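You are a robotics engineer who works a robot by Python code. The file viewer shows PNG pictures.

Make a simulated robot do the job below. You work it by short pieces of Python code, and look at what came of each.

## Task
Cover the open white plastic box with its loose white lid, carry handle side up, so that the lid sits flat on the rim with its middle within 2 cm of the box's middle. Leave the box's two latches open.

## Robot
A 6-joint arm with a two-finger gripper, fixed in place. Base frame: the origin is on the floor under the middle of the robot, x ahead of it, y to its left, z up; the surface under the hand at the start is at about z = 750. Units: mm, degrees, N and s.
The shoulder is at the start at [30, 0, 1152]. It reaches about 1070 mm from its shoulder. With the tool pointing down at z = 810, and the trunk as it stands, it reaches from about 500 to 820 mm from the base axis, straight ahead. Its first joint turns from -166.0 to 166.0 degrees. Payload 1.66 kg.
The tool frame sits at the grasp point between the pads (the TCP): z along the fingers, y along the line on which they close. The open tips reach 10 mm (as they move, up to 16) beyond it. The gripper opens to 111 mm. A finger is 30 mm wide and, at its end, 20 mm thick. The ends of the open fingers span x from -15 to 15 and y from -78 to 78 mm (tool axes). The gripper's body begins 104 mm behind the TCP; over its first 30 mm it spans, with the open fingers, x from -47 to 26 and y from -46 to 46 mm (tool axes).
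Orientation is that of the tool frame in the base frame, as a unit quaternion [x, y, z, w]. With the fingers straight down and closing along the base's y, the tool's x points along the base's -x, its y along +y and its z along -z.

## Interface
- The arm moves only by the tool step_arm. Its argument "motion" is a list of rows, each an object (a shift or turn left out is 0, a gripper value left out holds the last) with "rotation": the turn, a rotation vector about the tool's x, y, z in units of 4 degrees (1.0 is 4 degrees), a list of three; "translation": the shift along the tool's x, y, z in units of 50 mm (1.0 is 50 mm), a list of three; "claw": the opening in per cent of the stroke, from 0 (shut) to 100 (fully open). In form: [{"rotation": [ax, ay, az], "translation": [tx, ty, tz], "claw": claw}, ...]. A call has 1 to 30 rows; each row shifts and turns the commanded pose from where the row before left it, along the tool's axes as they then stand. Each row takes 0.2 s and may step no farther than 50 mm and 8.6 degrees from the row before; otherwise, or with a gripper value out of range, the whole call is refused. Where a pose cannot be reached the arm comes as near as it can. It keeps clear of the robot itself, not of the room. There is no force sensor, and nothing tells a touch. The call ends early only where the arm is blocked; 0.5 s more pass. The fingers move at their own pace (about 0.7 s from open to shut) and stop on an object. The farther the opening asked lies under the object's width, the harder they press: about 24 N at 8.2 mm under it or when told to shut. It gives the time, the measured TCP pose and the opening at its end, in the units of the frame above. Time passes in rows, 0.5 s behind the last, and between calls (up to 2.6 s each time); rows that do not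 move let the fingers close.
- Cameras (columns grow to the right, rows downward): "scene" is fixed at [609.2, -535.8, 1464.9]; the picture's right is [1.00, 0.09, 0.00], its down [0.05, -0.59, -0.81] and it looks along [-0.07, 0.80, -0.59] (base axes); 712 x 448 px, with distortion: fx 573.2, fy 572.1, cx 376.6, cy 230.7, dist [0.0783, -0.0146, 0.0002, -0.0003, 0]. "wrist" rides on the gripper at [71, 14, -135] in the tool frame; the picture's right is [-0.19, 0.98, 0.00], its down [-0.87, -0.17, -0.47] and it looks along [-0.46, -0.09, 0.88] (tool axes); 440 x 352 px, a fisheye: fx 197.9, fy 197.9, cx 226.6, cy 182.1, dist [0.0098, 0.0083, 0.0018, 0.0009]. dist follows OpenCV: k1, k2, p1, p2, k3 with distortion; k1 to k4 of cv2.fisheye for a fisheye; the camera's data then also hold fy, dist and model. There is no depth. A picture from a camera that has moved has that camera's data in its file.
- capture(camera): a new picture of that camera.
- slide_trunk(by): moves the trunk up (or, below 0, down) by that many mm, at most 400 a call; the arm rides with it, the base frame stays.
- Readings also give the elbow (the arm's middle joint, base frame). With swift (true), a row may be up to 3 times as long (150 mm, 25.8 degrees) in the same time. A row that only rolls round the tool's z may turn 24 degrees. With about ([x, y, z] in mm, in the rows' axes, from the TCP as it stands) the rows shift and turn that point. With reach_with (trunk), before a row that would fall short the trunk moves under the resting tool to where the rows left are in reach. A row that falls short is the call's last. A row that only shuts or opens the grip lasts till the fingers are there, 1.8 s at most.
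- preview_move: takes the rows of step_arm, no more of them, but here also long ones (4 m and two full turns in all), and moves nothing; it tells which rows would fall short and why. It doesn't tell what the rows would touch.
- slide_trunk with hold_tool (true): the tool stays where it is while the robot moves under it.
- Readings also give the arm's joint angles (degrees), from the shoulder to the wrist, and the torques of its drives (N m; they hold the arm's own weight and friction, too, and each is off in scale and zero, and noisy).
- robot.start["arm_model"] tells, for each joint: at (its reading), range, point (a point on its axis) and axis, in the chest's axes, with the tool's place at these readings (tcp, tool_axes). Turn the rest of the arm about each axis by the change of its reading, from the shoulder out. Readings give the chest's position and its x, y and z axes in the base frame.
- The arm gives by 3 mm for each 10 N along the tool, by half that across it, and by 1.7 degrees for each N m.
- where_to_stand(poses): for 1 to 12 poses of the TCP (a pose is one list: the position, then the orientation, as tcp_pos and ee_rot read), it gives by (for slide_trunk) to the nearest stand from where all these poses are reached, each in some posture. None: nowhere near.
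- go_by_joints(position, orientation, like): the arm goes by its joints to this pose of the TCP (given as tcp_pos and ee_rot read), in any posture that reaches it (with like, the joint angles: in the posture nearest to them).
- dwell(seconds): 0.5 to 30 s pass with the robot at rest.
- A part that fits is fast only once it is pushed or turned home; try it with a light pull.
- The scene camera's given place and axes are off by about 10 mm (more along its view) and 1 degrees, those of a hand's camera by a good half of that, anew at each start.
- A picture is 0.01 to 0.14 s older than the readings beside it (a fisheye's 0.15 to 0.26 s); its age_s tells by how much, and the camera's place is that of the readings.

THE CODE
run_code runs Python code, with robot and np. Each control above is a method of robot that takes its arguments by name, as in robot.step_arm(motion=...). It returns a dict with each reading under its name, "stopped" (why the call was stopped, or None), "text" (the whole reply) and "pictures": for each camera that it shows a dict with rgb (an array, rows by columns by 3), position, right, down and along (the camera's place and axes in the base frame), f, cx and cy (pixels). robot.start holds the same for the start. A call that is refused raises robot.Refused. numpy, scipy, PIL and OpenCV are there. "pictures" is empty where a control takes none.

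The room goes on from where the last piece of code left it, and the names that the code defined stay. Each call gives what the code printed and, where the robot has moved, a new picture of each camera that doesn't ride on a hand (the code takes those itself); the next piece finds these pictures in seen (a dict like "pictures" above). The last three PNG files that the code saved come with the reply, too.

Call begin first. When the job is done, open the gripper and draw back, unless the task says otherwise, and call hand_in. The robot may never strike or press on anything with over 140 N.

Request:
begin()

```text
The code runs in /workdir/runs/start0.
time: 0.0
tcp_pos: [293.1, 365.1, 1070.7]
ee_rot: [0.0, 1.0, -0.001, 0.0]
width: 110.7
joint angles: [-54.2, 10.6, 0.0, 125.6, 0.0, 90.0, 54.2]
joint torques: [0.52, -15.31, 0.88, -12.05, 0.18, 0.01, -0.04]
elbow: [69.6, 55.3, 1521.2]
trunk travel left (down, up): [-150.0, 440.0]
chest position: [0.7, 0.2, 1152.9]
chest axes: [[1.0, 0.0004, 0.0], [-0.0004, 1.0, 0.0], [0.0, 0.0, 1.0]]
at 0 s; pictures: scene
```

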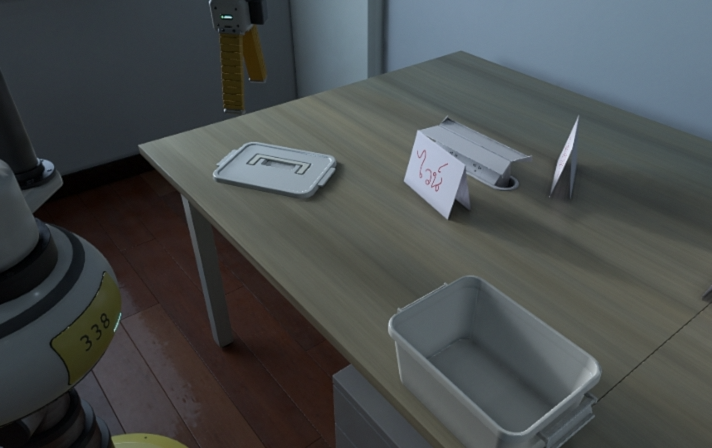

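```python
import numpy as np, cv2
from PIL import Image
s=robot.start
for k,v in s.items():
    if k!='pictures': print(k,v)
for c,p in s['pictures'].items():
    print(c,{k:v for k,v in p.items() if k!='rgb'})
r=robot.capture(camera='wrist')
print(r['text'])
p=r['pictures']['wrist']
print({k:v for k,v in p.items() if k!='rgb'})
Image.fromarray(p['rgb']).resize((1320,1056),Image.LANCZOS).save('w.png')
Image.fromarray(s['pictures']['scene']['rgb']).resize((1780,1120),Image.LANCZOS).save('s.png')
```

```text
stopped None
text time: 0.0
tcp_pos: [293.1, 365.1, 1070.7]
ee_rot: [0.0, 1.0, -0.001, 0.0]
width: 110.7
joint angles: [-54.2, 10.6, 0.0, 125.6, 0.0, 90.0, 54.2]
joint torques: [0.52, -15.31, 0.88, -12.05, 0.18, 0.01, -0.04]
elbow: [69.6, 55.3, 1521.2]
trunk travel left (down, up): [-150.0, 440.0]
chest position: [0.7, 0.2, 1152.9]
chest axes: [[1.0, 0.0004, 0.0], [-0.0004, 1.0, 0.0], [0.0, 0.0, 1.0]]
time 0.0
tcp_pos [293.1, 365.1, 1070.7]
ee_rot [0.0, 1.0, -0.001, 0.0]
width 110.7
joint angles [-54.2, 10.6, 0.0, 125.6, 0.0, 90.0, 54.2]
joint torques [0.52, -15.31, 0.88, -12.05, 0.18, 0.01, -0.04]
elbow [69.6, 55.3, 1521.2]
trunk travel left (down, up) [-150.0, 440.0]
chest position [0.7, 0.2, 1152.9]
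chest axes [[1.0, 0.0004, 0.0], [-0.0004, 1.0, 0.0], [0.0, 0.0, 1.0]]
arm_model {'at': [-54.22, 10.63, 0.0, 125.58, -0.01, 90.0, 54.2], 'range': [[-164.0, 164.0], [-52.0, 84.0], [0.0, 0.0], [28.0, 167.0], [-164.0, 164.0], [-115.0, 115.0], [-172.0, 172.0]], 'point': [[30.0, 0.0, -167.5], [30.0, 0.0, 0.0], [42.1, 16.8, 110.4], [70.4, 56.0, 368.0], [234.7, 284.1, 166.9], [293.2, 365.2, 166.9], [293.2, 365.2, 101.9]], 'axis': [[0.0, 0.0, -1.0], [0.0, 0.0, 0.0], [0.0, 0.0, 0.0], [0.0, 0.0, 0.0], [0.5847, 0.8112, 0.0], [-0.8112, 0.5847, -0.0001], [0.0001, 0.0, -1.0]], 'slides': [False, False, False, False, False, False, False], 'tcp': [293.2, 365.2, -83.0], 'tool_axes': [[-1.0, -0.0004, -0.0001], [-0.0003, 1.0, 0.0], [0.0001, 0.0, -1.0]]}
scene {'position': array([ 609.2, -535.8, 1464.9]), 'right': array([0.996, 0.089, 0.   ]), 'down': array([ 0.0525, -0.5877, -0.8074]), 'along': array([-0.0718,  0.8042, -0.59  ]), 'f': 573.2, 'cx': 376.6, 'cy': 230.7, 'fy': 572.1, 'dist': array([ 0.0783, -0.0146,  0.0002, -0.0003,  0.    ]), 'model': 'radial', 'age_s': 0.071}
wrist {'position': array([ 223.4,  378.2, 1205.5]), 'right': array([ 1.890e-01,  9.819e-01, -2.000e-04]), 'down': array([ 0.8658, -0.1665,  0.4719]), 'along': array([ 0.4634, -0.0894, -0.8816]), 'f': 197.9, 'cx': 226.6, 'cy': 182.1, 'fy': 197.9, 'dist': array([0.0098, 0.0083, 0.0018, 0.0009]), 'model': 'fisheye', 'age_s': 0.177}
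taken
{'position': array([ 223.4,  378.2, 1205.5]), 'right': array([ 1.890e-01,  9.819e-01, -2.000e-04]), 'down': array([ 0.8658, -0.1665,  0.4719]), 'along': array([ 0.4634, -0.0894, -0.8816]), 'f': 197.9, 'cx': 226.6, 'cy': 182.1, 'fy': 197.9, 'dist': array([0.0098, 0.0083, 0.0018, 0.0009]), 'model': 'fisheye', 'age_s': 0.177}
at 0 s; pictures: w.png, s.png
```

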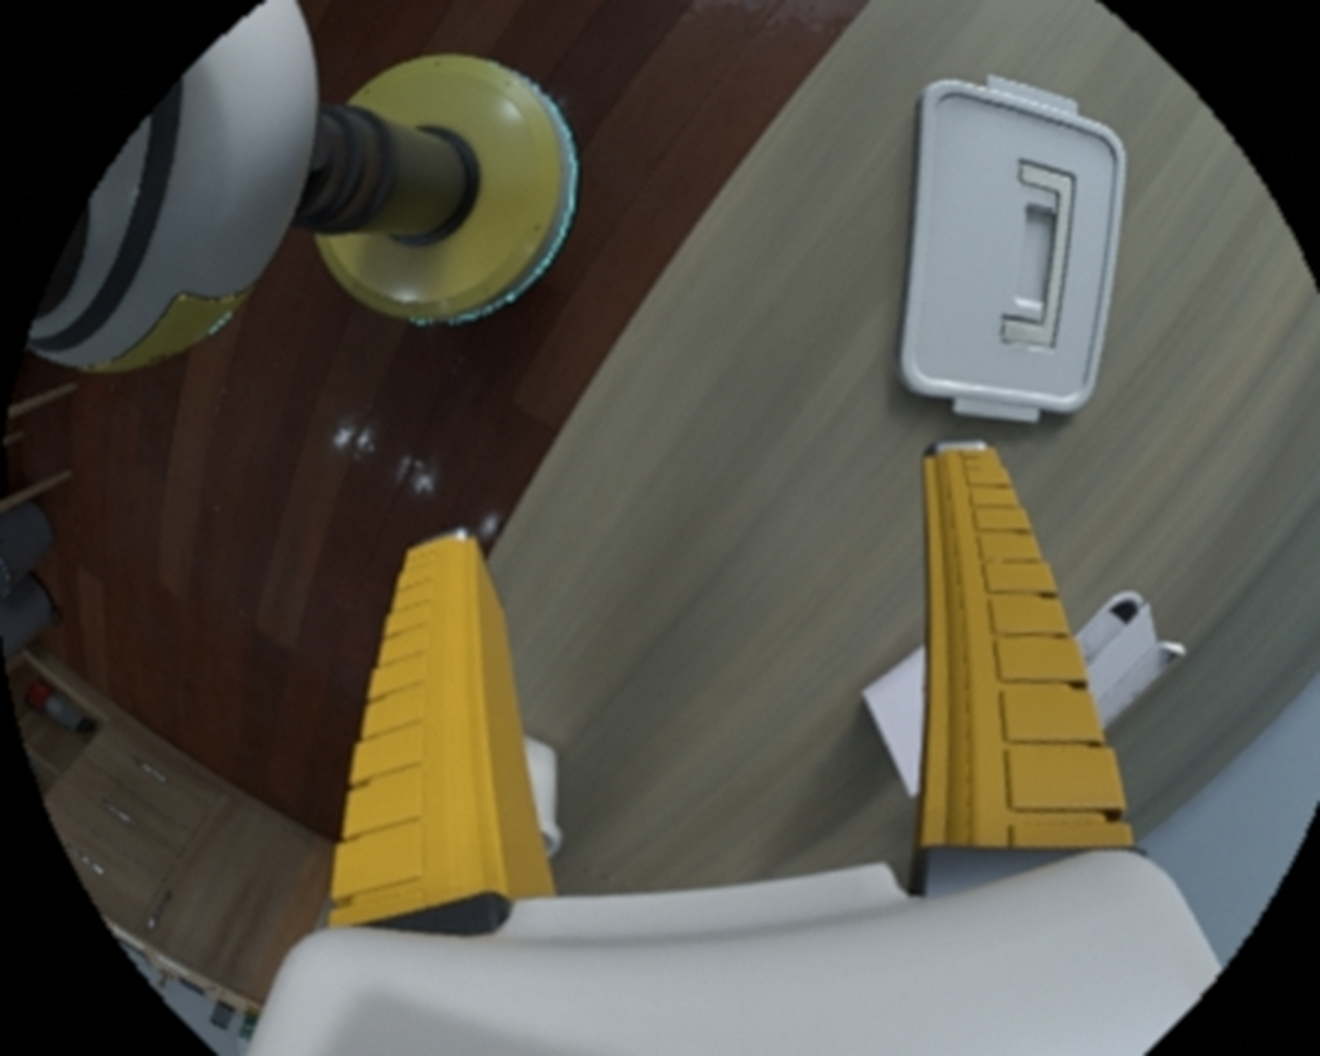

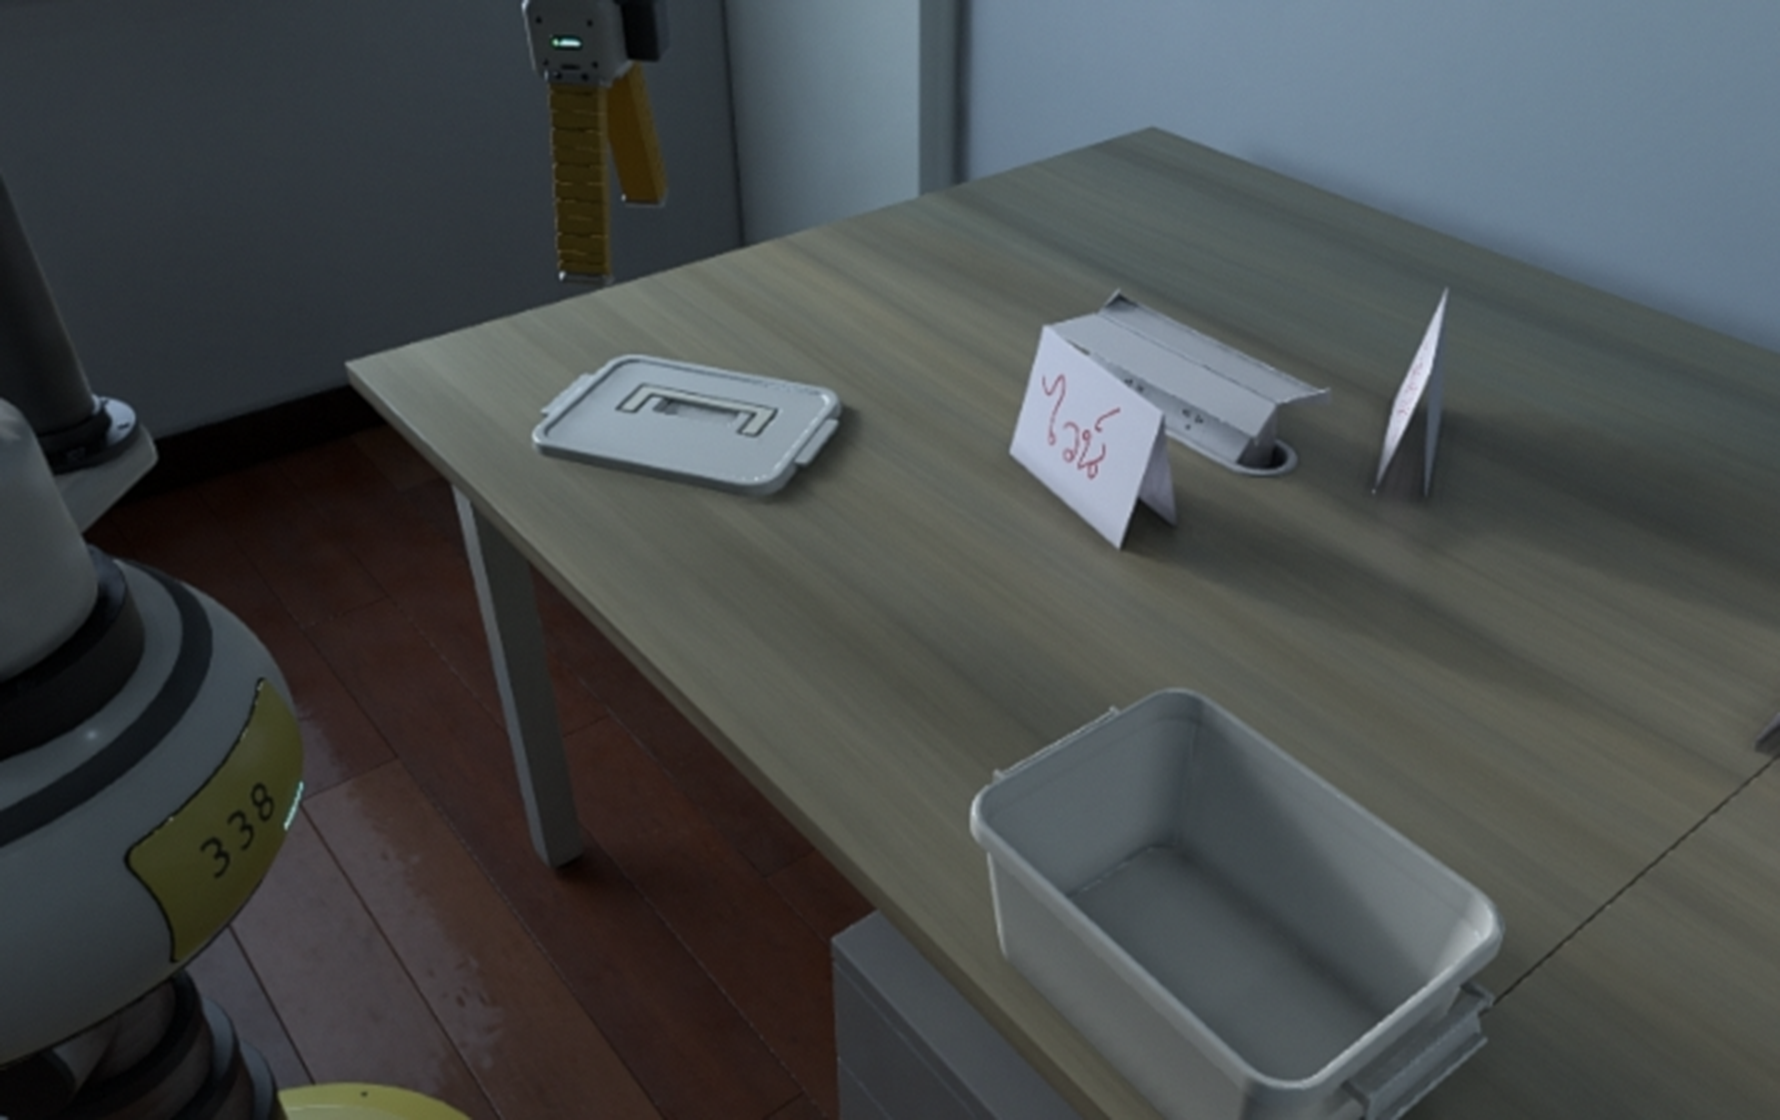

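```python
from scipy.spatial.transform import Rotation as Rot
import time
def camR(p): return np.array([p['right'],p['down'],p['along']]).T
def Kmat(p): return np.array([[p['f'],0,p['cx']],[0,p.get('fy',p['f']),p['cy']],[0,0,1.]])
def ray(p,uv):
    uv=np.array(uv,float).reshape(-1,1,2)
    if p['model']=='fisheye':
        x=(uv[:,0,0]-p['cx'])/p['f']; y=(uv[:,0,1]-p['cy'])/p['fy']
        td=np.hypot(x,y); th=td.copy(); k=p['dist']
        for i in range(20):
            th=td/(1+k[0]*th**2+k[1]*th**4+k[2]*th**6+k[3]*th**8)
        sc=np.sin(th)/np.maximum(td,1e-9)
        d=np.stack([x*sc,y*sc,np.cos(th)],1)
    else:
        n=cv2.undistortPoints(uv,Kmat(p),np.array(p['dist']))[:,0]
        d=np.c_[n,np.ones(len(n))]; d/=np.linalg.norm(d,axis=1)[:,None]
    return d@camR(p).T
def proj(p,P):
    P=np.array(P,float).reshape(-1,3)
    c=(P-p['position'])@camR(p)
    if p['model']=='fisheye':
        r=np.hypot(c[:,0],c[:,1]); th=np.arctan2(r,c[:,2]);k=p['dist']
        td=th*(1+k[0]*th**2+k[1]*th**4+k[2]*th**6+k[3]*th**8)
        return np.c_[p['cx']+p['f']*td*c[:,0]/np.maximum(r,1e-9),p['cy']+p['fy']*td*c[:,1]/np.maximum(r,1e-9)]
    return cv2.projectPoints(c,np.zeros(3),np.zeros(3),Kmat(p),np.array(p['dist']))[0][:,0]
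def onz(p,uv,z):
    d=ray(p,uv); t=(z-p['position'][2])/d[:,2]
    return p['position']+d*t[:,None]
def tri(obs):
    A=np.zeros((3,3));b=np.zeros(3)
    for p,uv in obs:
        d=ray(p,uv)[0];M=np.eye(3)-np.outer(d,d);A+=M;b+=M@p['position']
    X=np.linalg.solve(A,b)
    return X,[np.round(proj(p,X)[0]-uv,1) for p,uv in obs]
np.set_printoptions(precision=1,suppress=True,linewidth=150)
S0=s['pictures']['scene'];W0=p
def sc(uv,k): return (np.array(uv,float)+0.5)/k-0.5
print('lid scene',onz(S0,sc([[530,440],[620,352],[845,395],[775,490]],2.5),762))
print('lid wrist',onz(W0,sc([[920,80],[1130,125],[1085,412],[898,390]],3),762))
for z in (850,880,900):
    print('box',z,onz(S0,sc([[965,810],[1180,680],[1515,925],[1290,1100]],2.5),z))
print('table',onz(S0,sc([[347,365],[1152,127],[1060,1090],[1005,955]],2.5),750))
def crop(p,box,k,name):
    im=Image.fromarray(p['rgb']).crop(box); im=im.resize((im.width*k,im.height*k),Image.BICUBIC); im.save(name)
crop(S0,(200,125,350,210),8,'a.png')
crop(S0,(370,260,620,448),5,'b.png')
crop(W0,(280,10,400,150),7,'c.png')
```

```text
lid scene [[114.1 608.3 762. ]
 [150.1 793.5 762. ]
 [398.6 723.9 762. ]
 [360.8 542.9 762. ]]
lid wrist [[110.4 577.2 762. ]
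 [137.6 773.  762. ]
 [390.4 711.9 762. ]
 [350.8 527.8 762. ]]
box 850 [[ 568.7   70.   850. ]
 [ 701.1  201.8  850. ]
 [ 870.5   12.8  850. ]
 [ 738.7 -107.3  850. ]]
box 880 [[ 570.7   40.4  880. ]
 [ 696.6  165.8  880. ]
 [ 857.7  -13.9  880. ]
 [ 732.4 -128.2  880. ]]
box 900 [[ 572.    20.7  900. ]
 [ 693.6  141.8  900. ]
 [ 849.2  -31.8  900. ]
 [ 728.2 -142.1  900. ]]
table [[-129.2  758.2  750. ]
 [ 728.4 1581.2  750. ]
 [ 631.9  -43.9  750. ]
 [ 596.2   47.1  750. ]]
at 0 s; pictures: a.png, b.png, c.png
```

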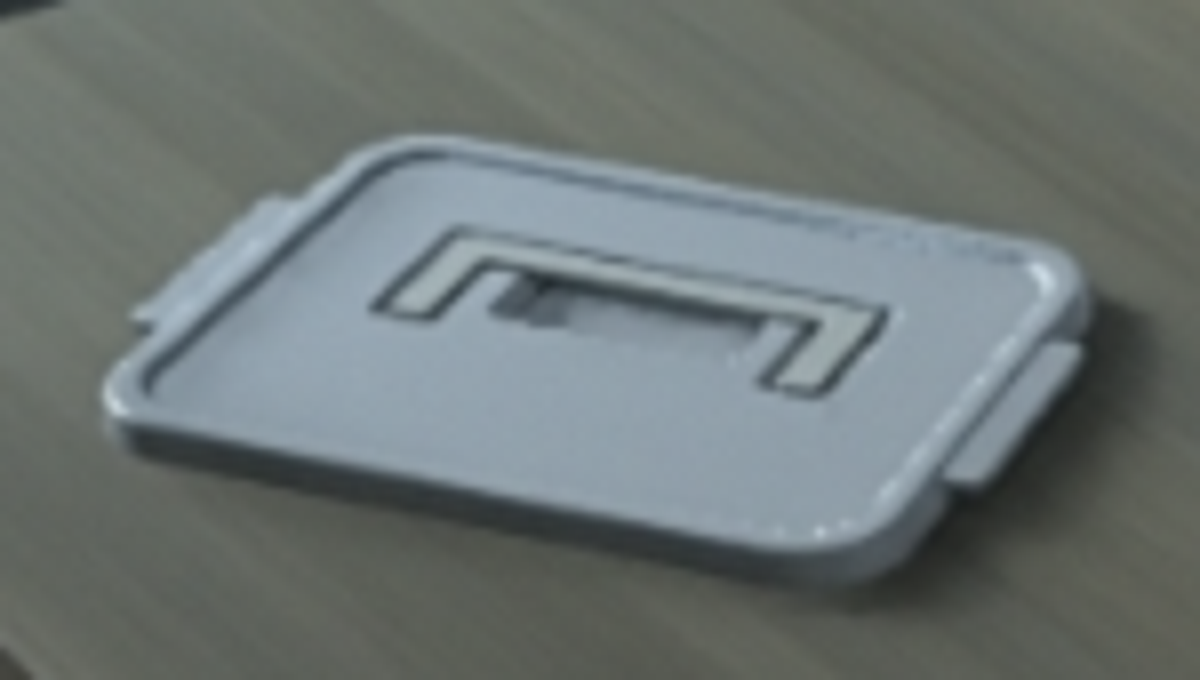

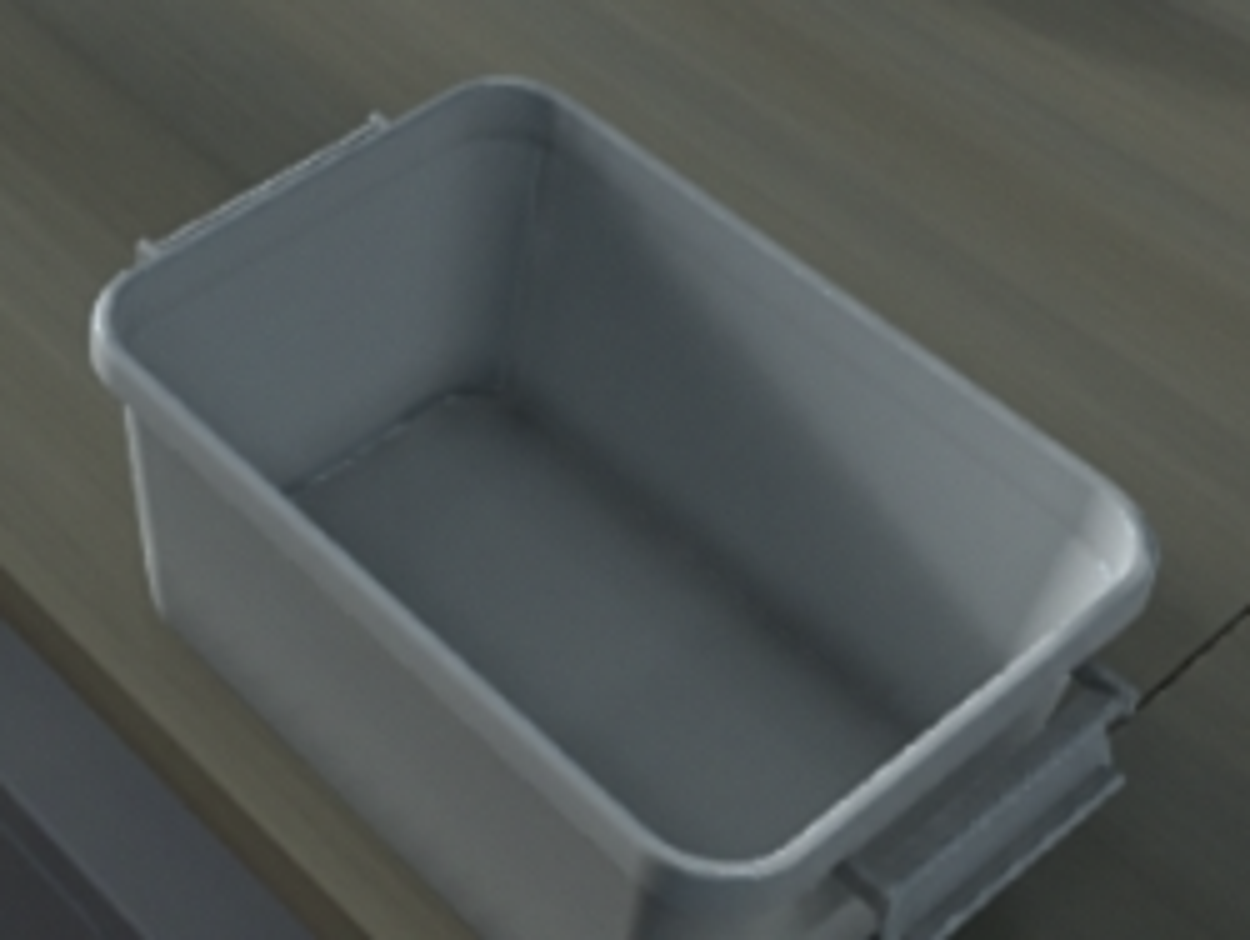

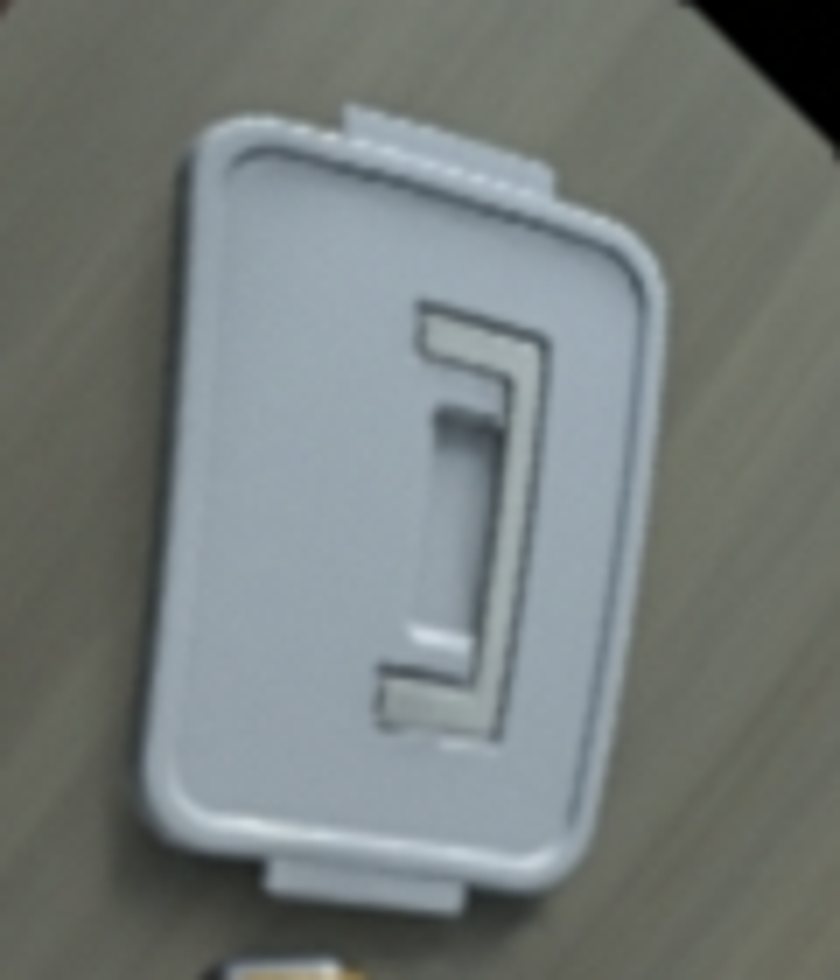

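```python
def Rdown(yaw):  # yaw=0: tool y along base y
    return Rot.from_euler('z',yaw,degrees=True).as_matrix()@np.diag([-1.,1,-1])
class St: pass
st=St(); st.p=np.array(s['tcp_pos'],float); st.R=Rdown(0); st.last=s; st.claw=100
def rows_to(p0,R0,p1,R1,v=40,w=7,claw=None):
    rv=Rot.from_matrix(R0.T@R1).as_rotvec(degrees=True)
    n=int(max(1,np.ceil(np.linalg.norm(p1-p0)/v),np.ceil(np.linalg.norm(rv)/w)))
    rows=[];R=R0.copy()
    for i in range(n):
        t=R.T@((p1-p0)/n)
        row={'rotation':(rv/n/4).tolist(),'translation':(t/50).tolist()}
        if claw is not None: row['claw']=claw
        rows.append(row)
        R=R@Rot.from_rotvec(rv/n,degrees=True).as_matrix()
    return rows
def meas(r): return np.array(r['tcp_pos'],float),Rot.from_quat(r['ee_rot']).as_matrix()
def report(r):
    pm,Rm=meas(r)
    print('t',r['time'],'tcp',pm,'err',pm-st.p,'rerr',Rot.from_matrix(Rm@st.R.T).as_rotvec(degrees=True),'w',r['width'],'stopped',r['stopped'])
    print('   q',r['joint angles'],'tau',r['joint torques'])
def goto(p1,R1=None,v=40,w=7,claw=None,quiet=False):
    p1=np.array(p1,float); R1=st.R if R1 is None else R1
    rows=rows_to(st.p,st.R,p1,R1,v,w,claw)
    for i in range(0,len(rows),30):
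        r=robot.step_arm(motion=rows[i:i+30]); st.last=r
        if r['stopped']:
            print('STOPPED',r['text']); st.p,st.R=meas(r); return r
    st.p=p1;st.R=R1
    if claw is not None: st.claw=claw
    if not quiet: report(r)
    return r
def prev(p1,R1=None):
    R1=st.R if R1 is None else R1
    r=robot.preview_move(motion=rows_to(st.p,st.R,np.array(p1,float),R1,50,8.5)); print(r['text']); return r
def grip(c):
    r=robot.step_arm(motion=[{'claw':c}]); st.claw=c; st.last=r; report(r); return r
pics={}
def snap(name,cam='wrist',k=3,save=True):
    p=robot.capture(camera=cam)['pictures'][cam]; pics[name]=p
    if save:
        im=Image.fromarray(p['rgb']); im.resize((im.width*k,im.height*k),Image.BICUBIC).save(name+'.png')
    return p
prev([290,655,930],Rdown(-13.5))
r=goto([290,655,930],Rdown(-13.5)); print(r['text'])
snap('w1')
r=goto([290,655,850],Rdown(-13.5))
snap('w2')
```

```text
every row is in reach
t 2.3 tcp [289.9 655.1 929.5] err [-0.1  0.1 -0.5] rerr [-0.  -0.1  0.1] w 110.7 stopped None
   q [-68.4, 56.4, 0.0, 121.7, -0.1, 90.1, 81.9] tau [0.46, -29.86, 0.76, -12.23, 0.18, -0.12, 0.02]
time: 2.3
tcp_pos: [289.9, 655.1, 929.5]
ee_rot: [0.117, 0.993, 0.0, 0.001]
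width: 110.7
joint angles: [-68.4, 56.4, 0.0, 121.7, -0.1, 90.1, 81.9]
joint torques: [0.46, -29.86, 0.76, -12.23, 0.18, -0.12, 0.02]
elbow: [145.1, 292.8, 1359.4]
joints allow a turn about the tool's z of: [90.0, -250.0]
trunk travel left (down, up): [-150.0, 440.0]
chest position: [0.7, -0.3, 1152.9]
chest axes: [[1.0, 0.0, 0.0], [0.0, 1.0, 0.0005], [0.0, -0.0005, 1.0]]
t 3.3 tcp [288.5 655.9 850.6] err [-1.5  0.9  0.6] rerr [ 0.1 -0.   0.1] w 110.7 stopped None
   q [-68.4, 64.0, 0.0, 128.8, 0.0, 89.9, 81.8] tau [0.7, -31.21, 0.97, -11.87, 0.17, -0.09, -0.03]
at 3 s; pictures: scene, w1.png, w2.png
```

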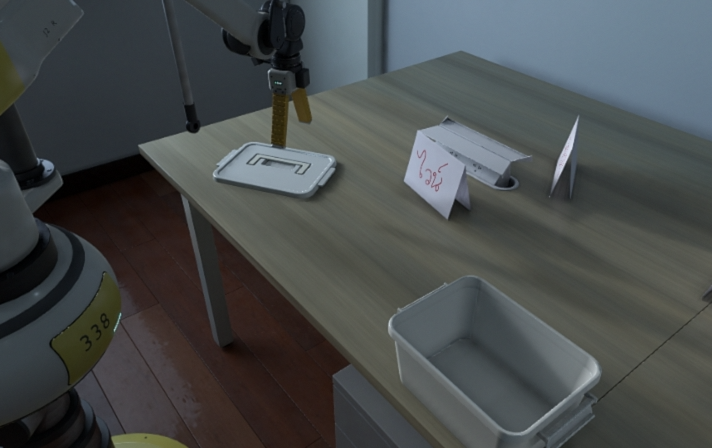

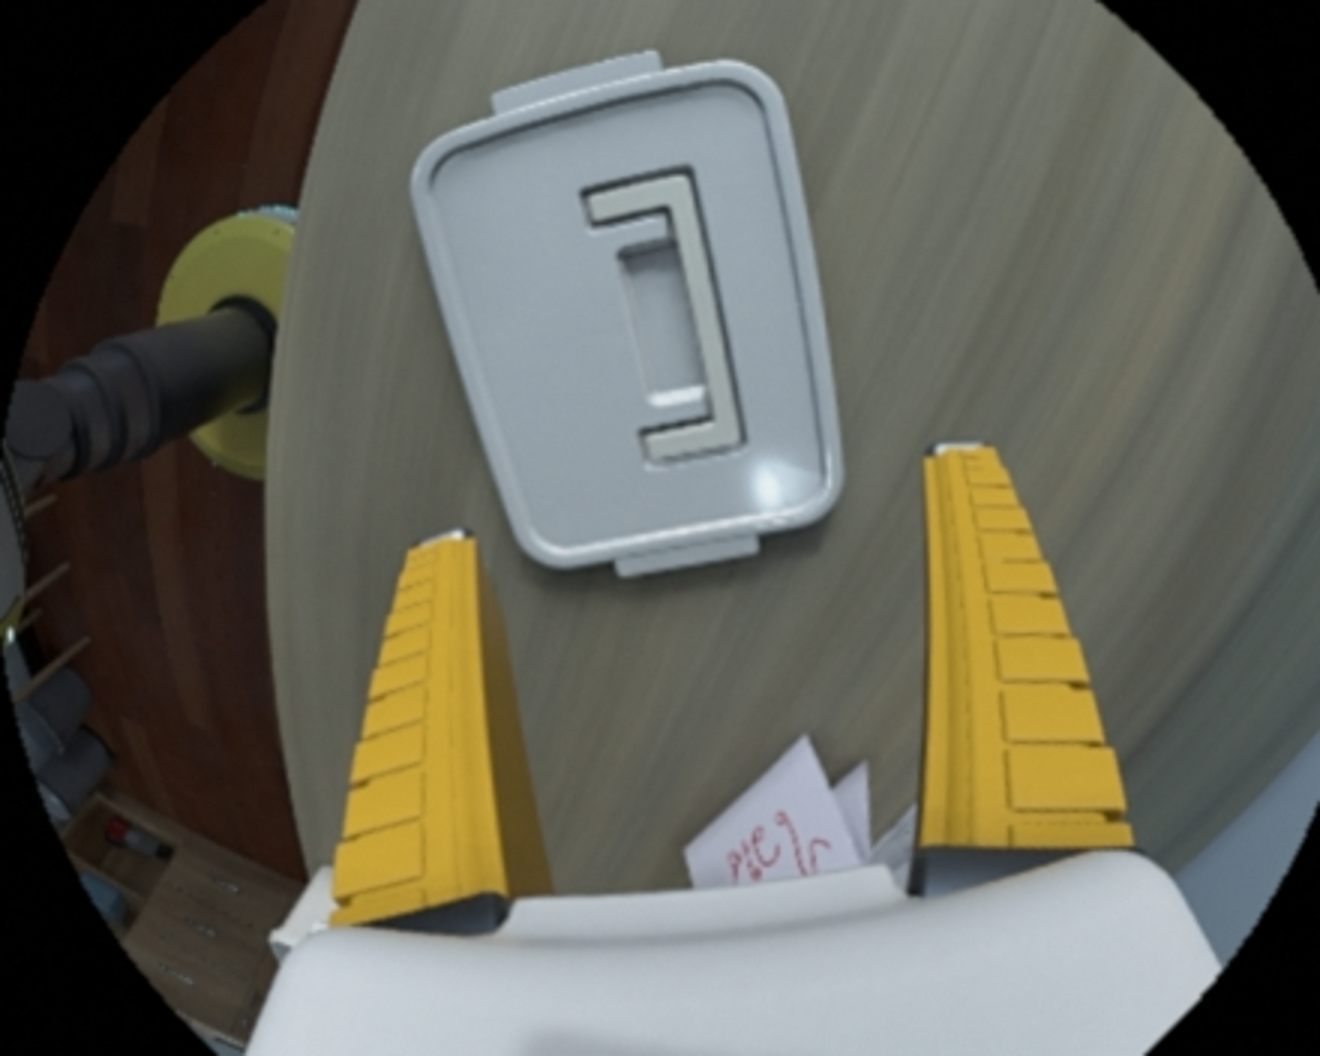

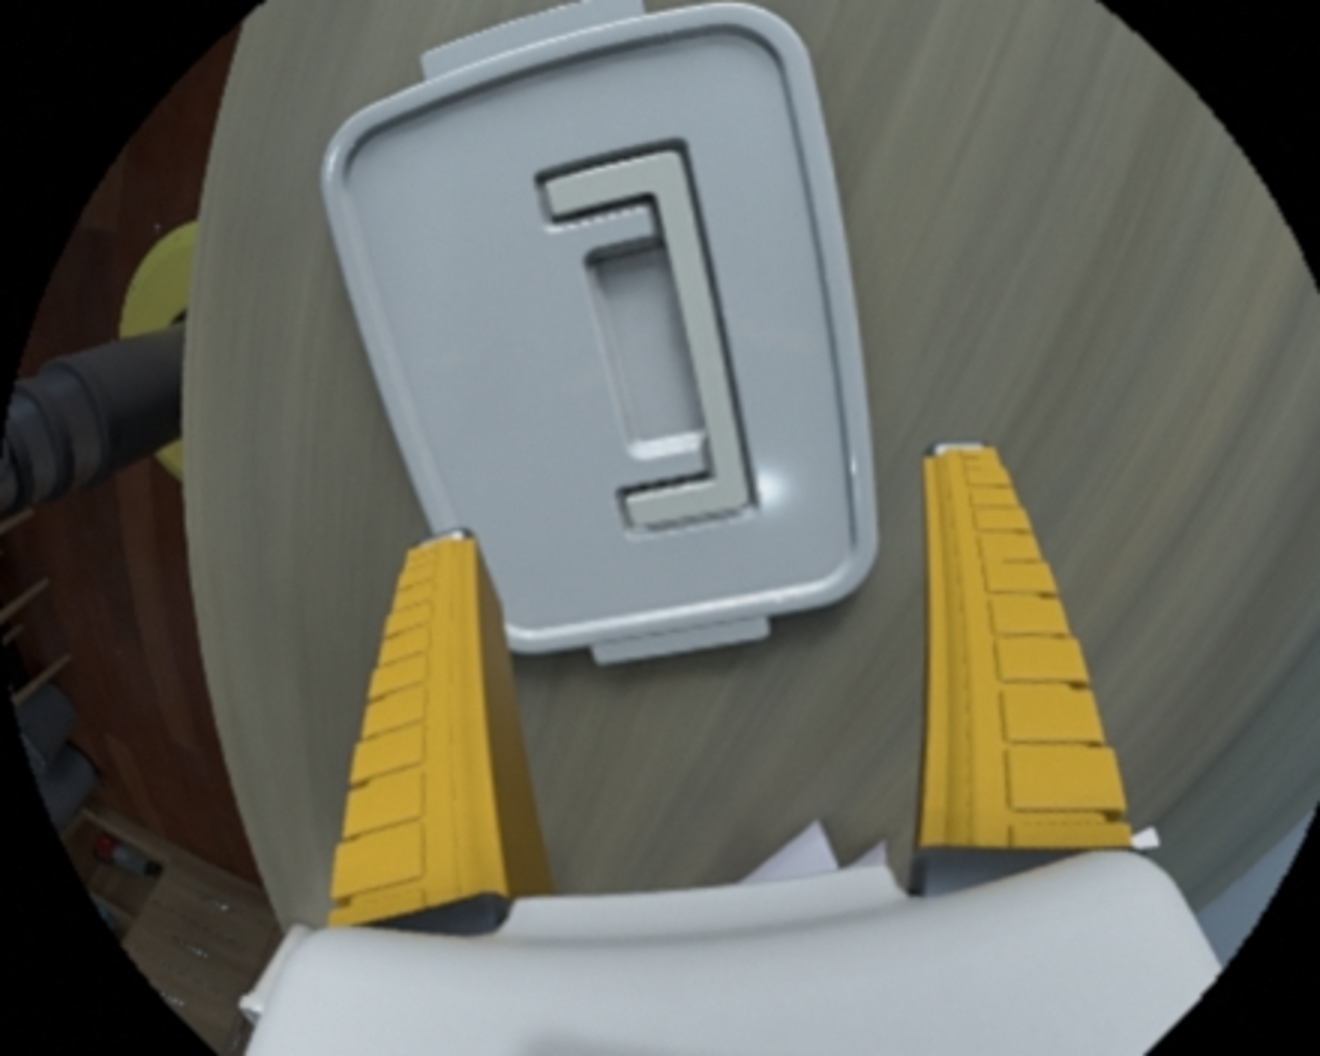

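```python
r=goto([240,690,815],Rdown(-13.5))
snap('w3')
r=goto([250,660,830],Rdown(76.5))
snap('w4')
sp=snap('s1','scene',save=False)
crop(sp,(100,0,400,220),4,'a.png')
```

```text
t 4.2 tcp [240.1 691.6 813.6] err [ 0.1  1.6 -1.4] rerr [-0.1 -0.2 -0.1] w 110.7 stopped None
   q [-73.2, 70.2, 0.0, 128.6, -0.2, 90.0, 86.7] tau [0.91, -32.2, 0.99, -11.56, 0.17, -0.08, -0.07]
t 7.3 tcp [250.3 660.6 829. ] err [ 0.3  0.6 -1. ] rerr [-0.1 -0.1 -0.1] w 110.7 stopped None
   q [-71.5, 64.9, 0.0, 132.2, -0.1, 89.9, -4.9] tau [-0.07, -30.05, 0.9, -11.64, 0.05, 0.09, 0.02]
at 7 s; pictures: scene, w3.png, w4.png, a.png
```

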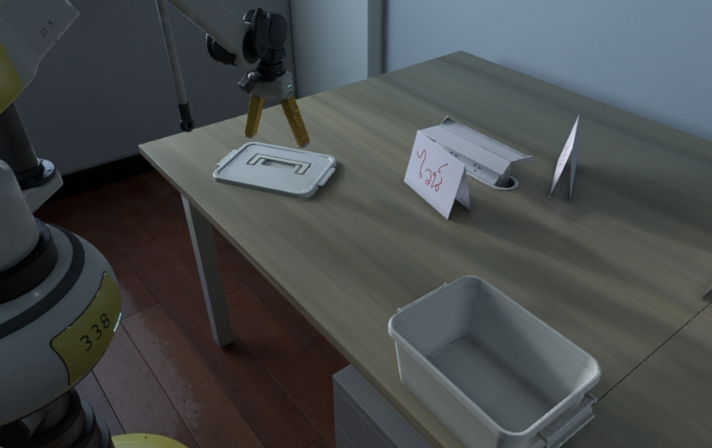

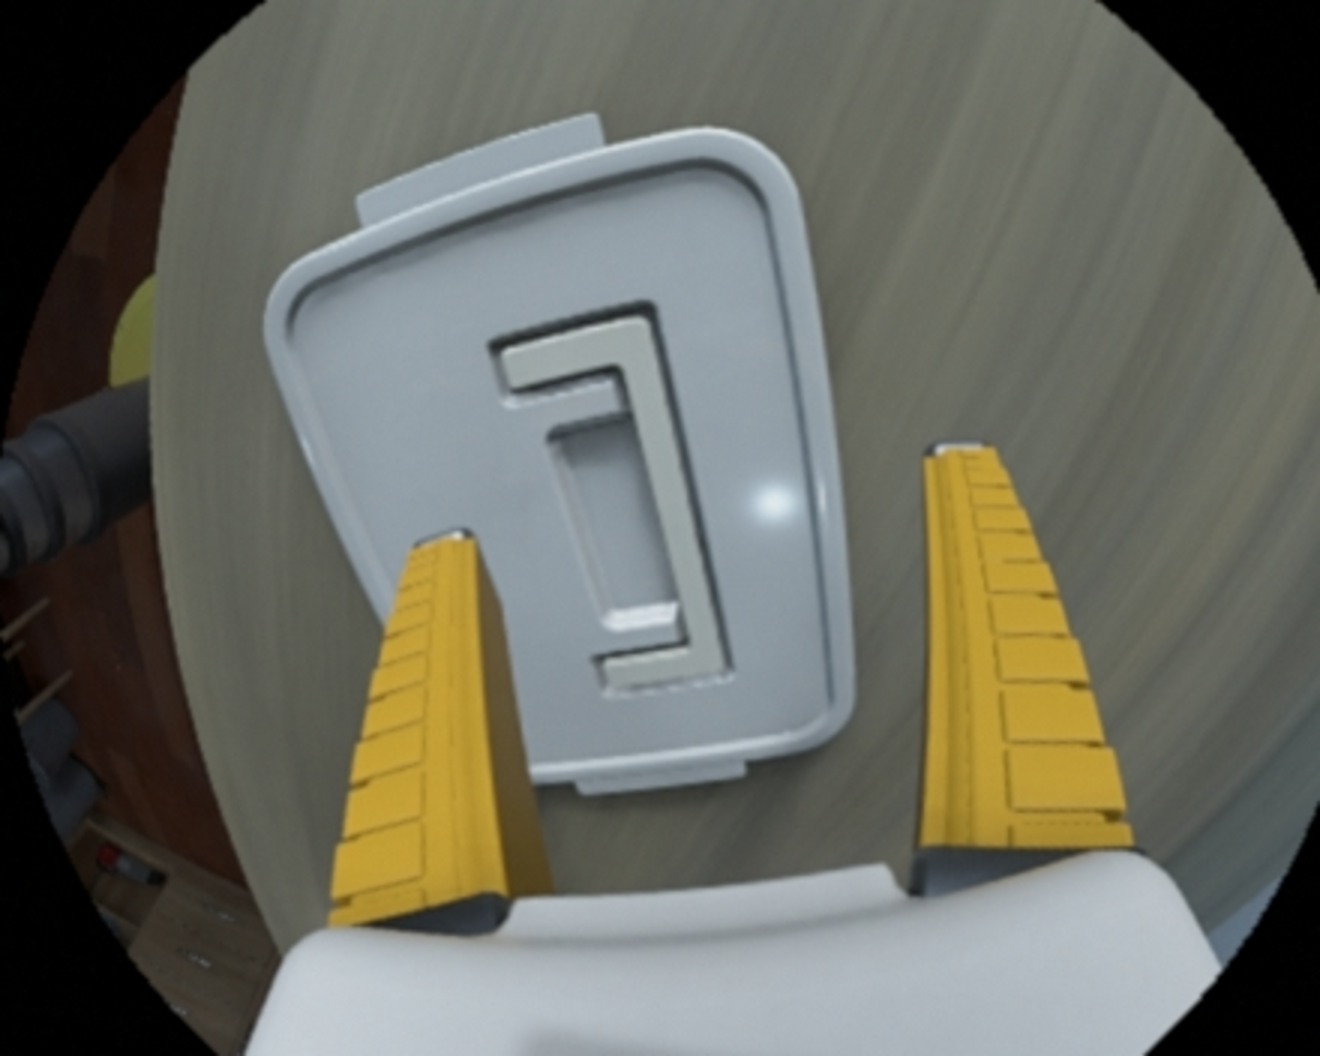

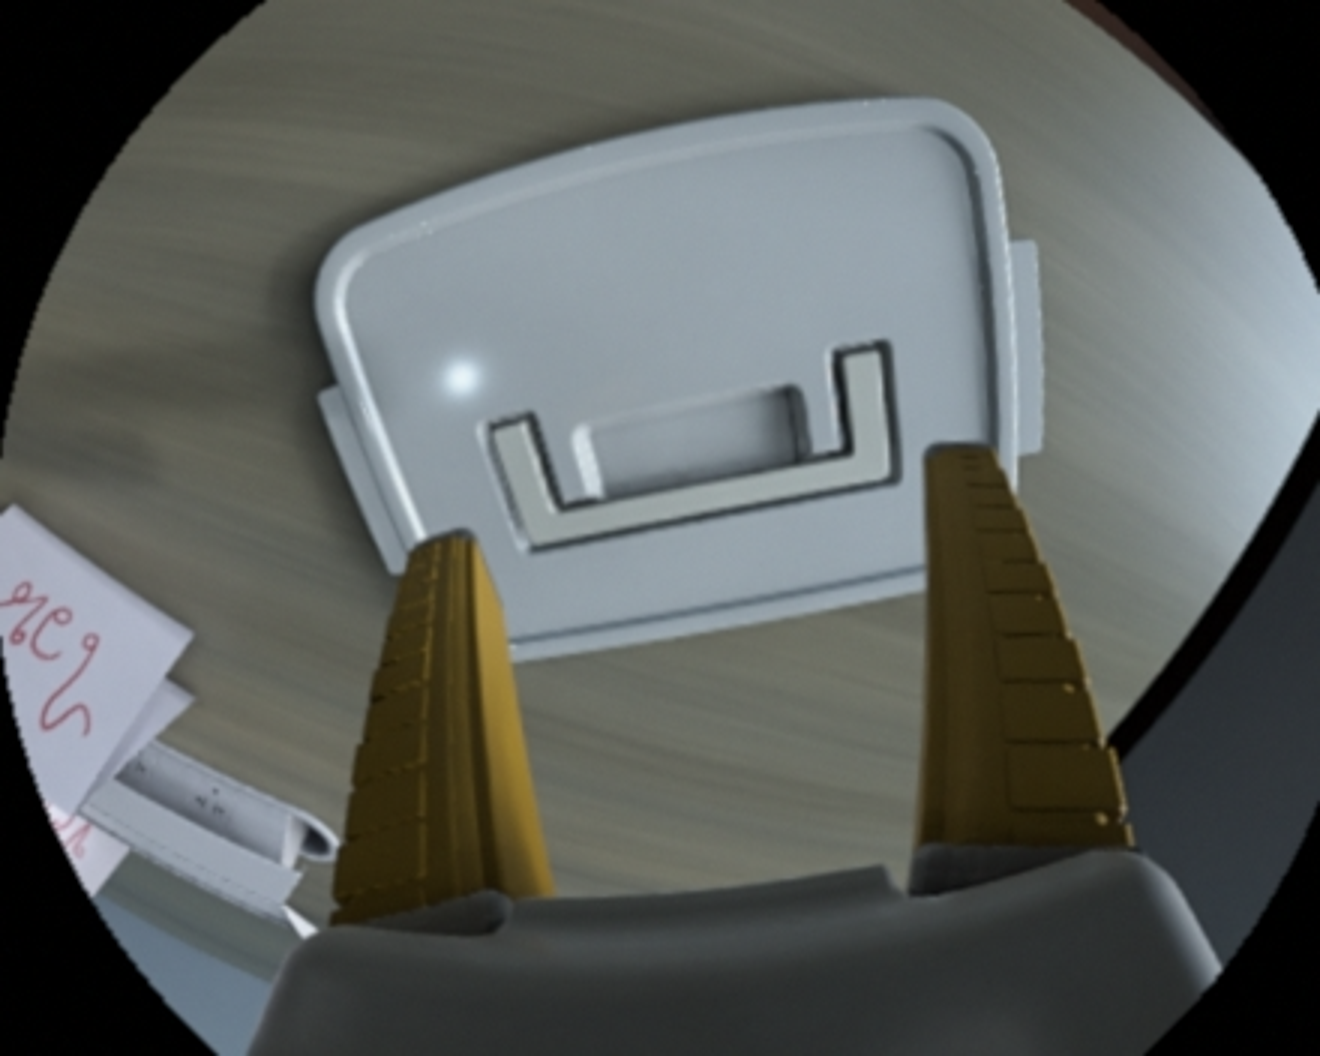

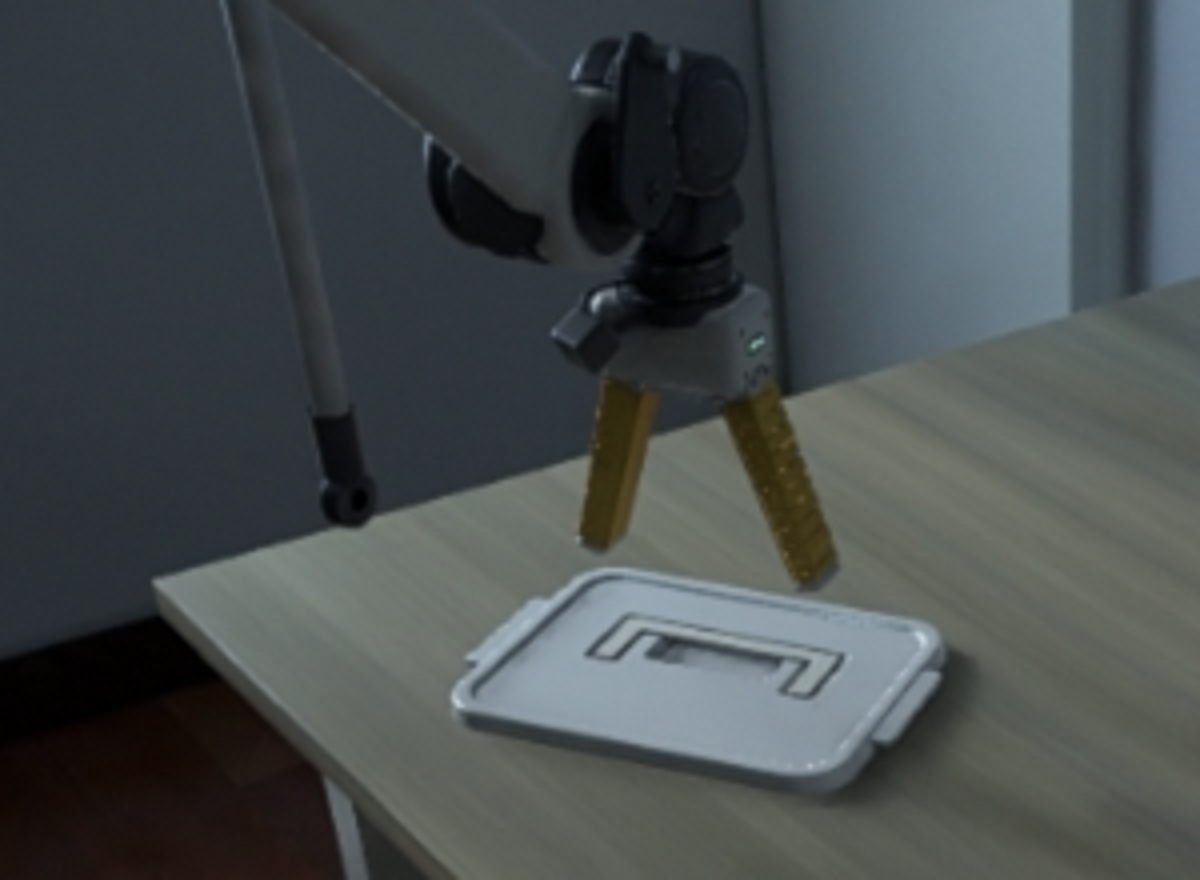

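```python
from scipy.optimize import least_squares
pics['w0']=W0
obs={'w1':dict(A=(492,95),B=(657,50),C=(620,577),D=(759,552),E=(686,176),F=(741,443),G=(588,195),H=(646,461)),
'w2':dict(A=(421,55),C=(598,665),D=(770,635),E=(680,150),F=(750,503),G=(545,182),H=(630,529)),
'w3':dict(A=(357,197),B=(597,113),C=(581,795),D=(746,775),E=(645,316),F=(725,669),G=(501,349),H=(607,688)),
'w4':dict(A=(1035,240),B=(1042,451),C=(318,397),D=(392,574),E=(891,474),F=(531,545),G=(880,346),H=(494,430)),
'w0':dict(A=(989,75),B=(1077,101),C=(953,412),D=(1038,421),E=(1071,177),F=(1053,345),G=(1021,164),H=(1003,339))}
names='ABCDEFGH'
X0=[]
for n in names:
    X,e=tri([(pics[k],sc(o[n],3)) for k,o in obs.items() if n in o]); X0.append(X); print(n,X,np.array(e).ravel())
def corr(p,c):
    q=dict(p);R=camR(p);R2=R@Rot.from_rotvec(c[:3],degrees=True).as_matrix()
    q['right'],q['down'],q['along']=R2.T; q['position']=p['position']+R@c[3:6]; return q
def res(x):
    c=x[:6];X=x[6:].reshape(-1,3);out=[]
    for k,o in obs.items():
        q=corr(pics[k],c)
        for n,uv in o.items(): out+=list((proj(q,X[names.index(n)])[0]-sc(uv,3))/0.5)
    return np.r_[out,c[:3]/0.6,c[3:]/4]
f=least_squares(res,np.r_[np.zeros(6),np.ravel(X0)])
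print(np.round(f.x[:6],2).tolist(),np.sqrt(np.mean(f.fun**2)));XL=f.x[6:].reshape(-1,3);print(XL)
cw=f.x[:6]
```

```text
A [104.2 634.7 762.5] [-2.4 -0.1  0.1 -2.  -2.4  0.5 -3.9  5.4 -0.7 -0.4]
B [120.8 716.1 762.4] [-2.4 -1.1 -1.9 -1.6 -3.7  4.4 -0.5 -0.4]
C [374.4 574.1 761.4] [-1.6 -0.2  0.5 -1.7 -0.  -0.2 -2.4  3.8 -0.6 -0.4]
D [392.  656.3 762.1] [-1.6 -0.4  0.6 -1.4  0.  -0.2 -1.5  4.1 -1.  -0.3]
E [186.3 701.8 759.3] [-2.2 -1.2 -0.6 -2.2 -1.1 -0.9 -4.3  4.9 -0.7 -0. ]
F [326.2 671.6 760.4] [-1.7 -0.7  0.6 -1.4 -0.   0.1 -1.9  4.6 -1.2 -0.4]
G [175.2 653.7 758.6] [-2.5 -0.2  0.2 -2.4 -1.7  0.1 -4.3  6.1 -0.9 -0.7]
H [315.3 621.7 761.3] [-0.9 -0.4  0.6 -2.  -0.3  0.5 -3.8  4.4 -1.1 -1.3]
[-0.3, -0.58, -0.51, -3.33, -2.59, 0.21] 1.1711546771711276
[[ 99.5 627.8 754.3]
 [117.3 711.8 753.6]
 [373.9 568.3 760.6]
 [392.2 650.6 759.1]
 [184.3 696.7 752. ]
 [326.5 665.9 755.5]
 [172.7 647.3 750.8]
 [314.6 615.7 758.4]]
at 7 s; pictures: none, as the robot has not moved
```

```python
r=robot.dwell(seconds=1); report(r)
p=snap('w4b')
for k in ('w4','w4b'): print({a:np.round(b,4).tolist() if not isinstance(b,str) else b for a,b in pics[k].items() if a!='rgb'})
a=cv2.cvtColor(pics['w4']['rgb'],cv2.COLOR_RGB2GRAY).astype(np.float32)[20:170,90:360]
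b=cv2.cvtColor(pics['w4b']['rgb'],cv2.COLOR_RGB2GRAY).astype(np.float32)[20:170,90:360]
print(cv2.phaseCorrelate(a,b))
print(f.fun.round(1))
```

```text
t 8.3 tcp [250.  661.1 829. ] err [ 0.   1.1 -1. ] rerr [ 0.1 -0.1 -0.1] w 110.7 stopped None
   q [-71.5, 64.9, 0.0, 132.1, -0.1, 89.9, -4.9] tau [0.45, -30.68, 0.79, -11.21, 0.13, 0.03, -0.01]
{'position': [220.5, 592.7, 965.5], 'right': [-0.9096, 0.4154, -0.0013], 'down': [0.3653, 0.8013, 0.4737], 'along': [0.1979, 0.4305, -0.8806], 'f': 197.9, 'cx': 226.6, 'cy': 182.1, 'fy': 197.9, 'dist': [0.0098, 0.0083, 0.0018, 0.0009], 'model': 'fisheye', 'age_s': 0.184}
{'position': [220.3, 593.1, 965.6], 'right': [-0.9099, 0.4148, -0.0012], 'down': [0.3647, 0.8014, 0.474], 'along': [0.1976, 0.4309, -0.8805], 'f': 197.9, 'cx': 226.6, 'cy': 182.1, 'fy': 197.9, 'dist': [0.0098, 0.0083, 0.0018, 0.0009], 'model': 'fisheye', 'age_s': 0.186}
((0.28608704599722046, -0.07811320081610518), 0.9807165199562355)
[-2.4  0.7 -1.  -0.3 -1.6  1.4 -1.7  1.4 -1.4 -0.5 -1.4  1.  -2.5  1.3 -0.1  1.   2.7 -1.2  1.8 -1.3  1.4 -0.3  0.9 -0.7  1.7  0.2  2.4 -1.6  2.
 -1.8 -0.7  1.3  0.  -0.3  0.   0.5 -0.5  0.4 -0.5 -0.4 -0.3  0.6 -1.   0.2 -0.5  1.4 -0.2  0.9 -1.5  0.3  0.3 -1.4  1.8 -0.4 -1.5  0.2  2.  -0.7
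 -0.9  1.  -0.5 -1.3 -1.  -2.2  1.1 -0.9  1.8  0.9  0.3  1.5  0.8  0.5 -0.4  1.2 -0.8 -1.3  0.5 -1.2 -0.5 -1.  -0.8 -0.8 -0.6  0.1]
at 8 s; pictures: scene, w4b.png
```

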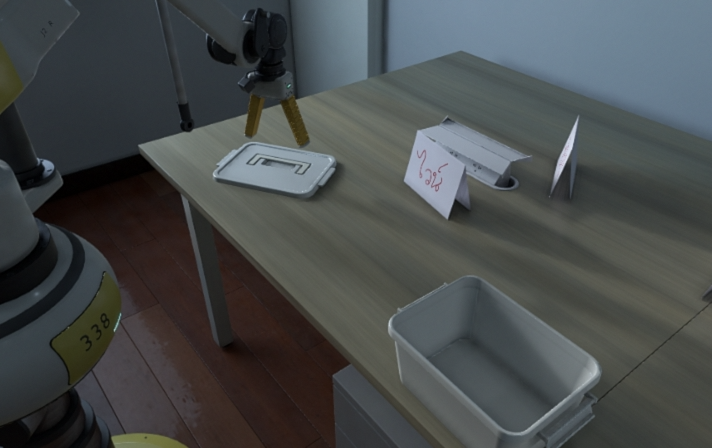

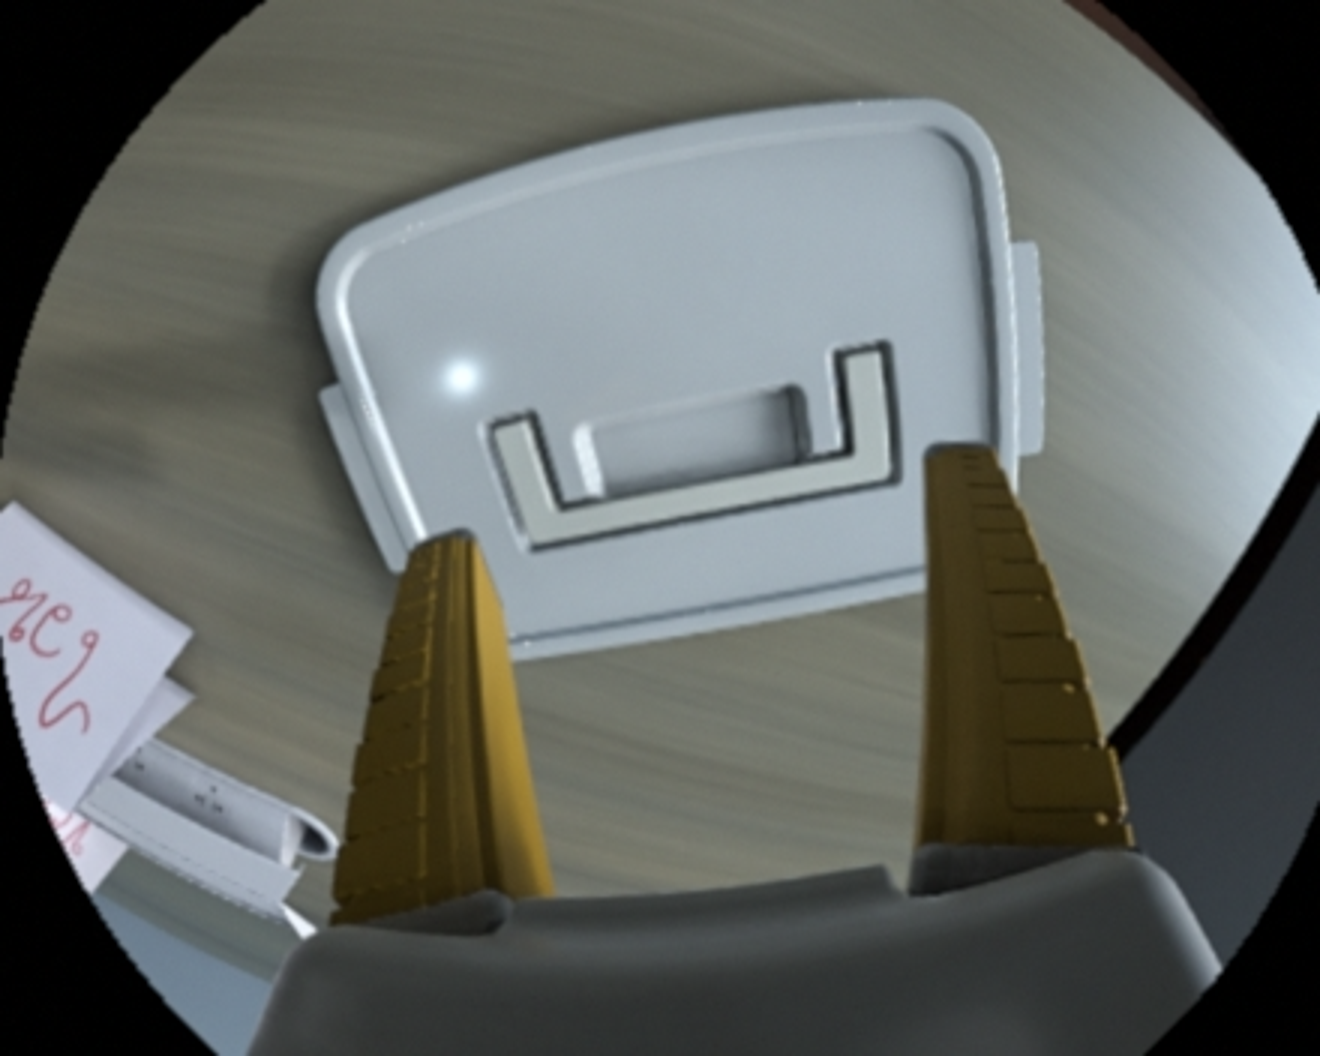

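```python
def look(name,p,R,**k):
    goto(p,R,**k); robot.dwell(seconds=0.5); return snap(name)
look('w5',[230,665,830],Rdown(166.5))
look('w6',[240,640,830],Rdown(236))
```

```text
t 11.2 tcp [229.5 664.8 830. ] err [-0.5 -0.2  0. ] rerr [-0.1  0.1 -0.1] w 110.7 stopped None
   q [-73.3, 64.8, 0.0, 132.3, 0.1, 90.0, -93.2] tau [0.4, -30.87, 0.93, -10.83, 0.1, -0.09, 0.05]
t 14.1 tcp [240.3 640.2 828.9] err [ 0.3  0.2 -1.1] rerr [ 0.2  0.3 -0.1] w 110.7 stopped None
   q [-71.7, 62.3, 0.0, 135.6, 0.3, 89.9, -164.3] tau [1.03, -29.02, 0.73, -10.91, 0.07, -0.02, 0.02]
at 15 s; pictures: scene, w5.png, w6.png
```

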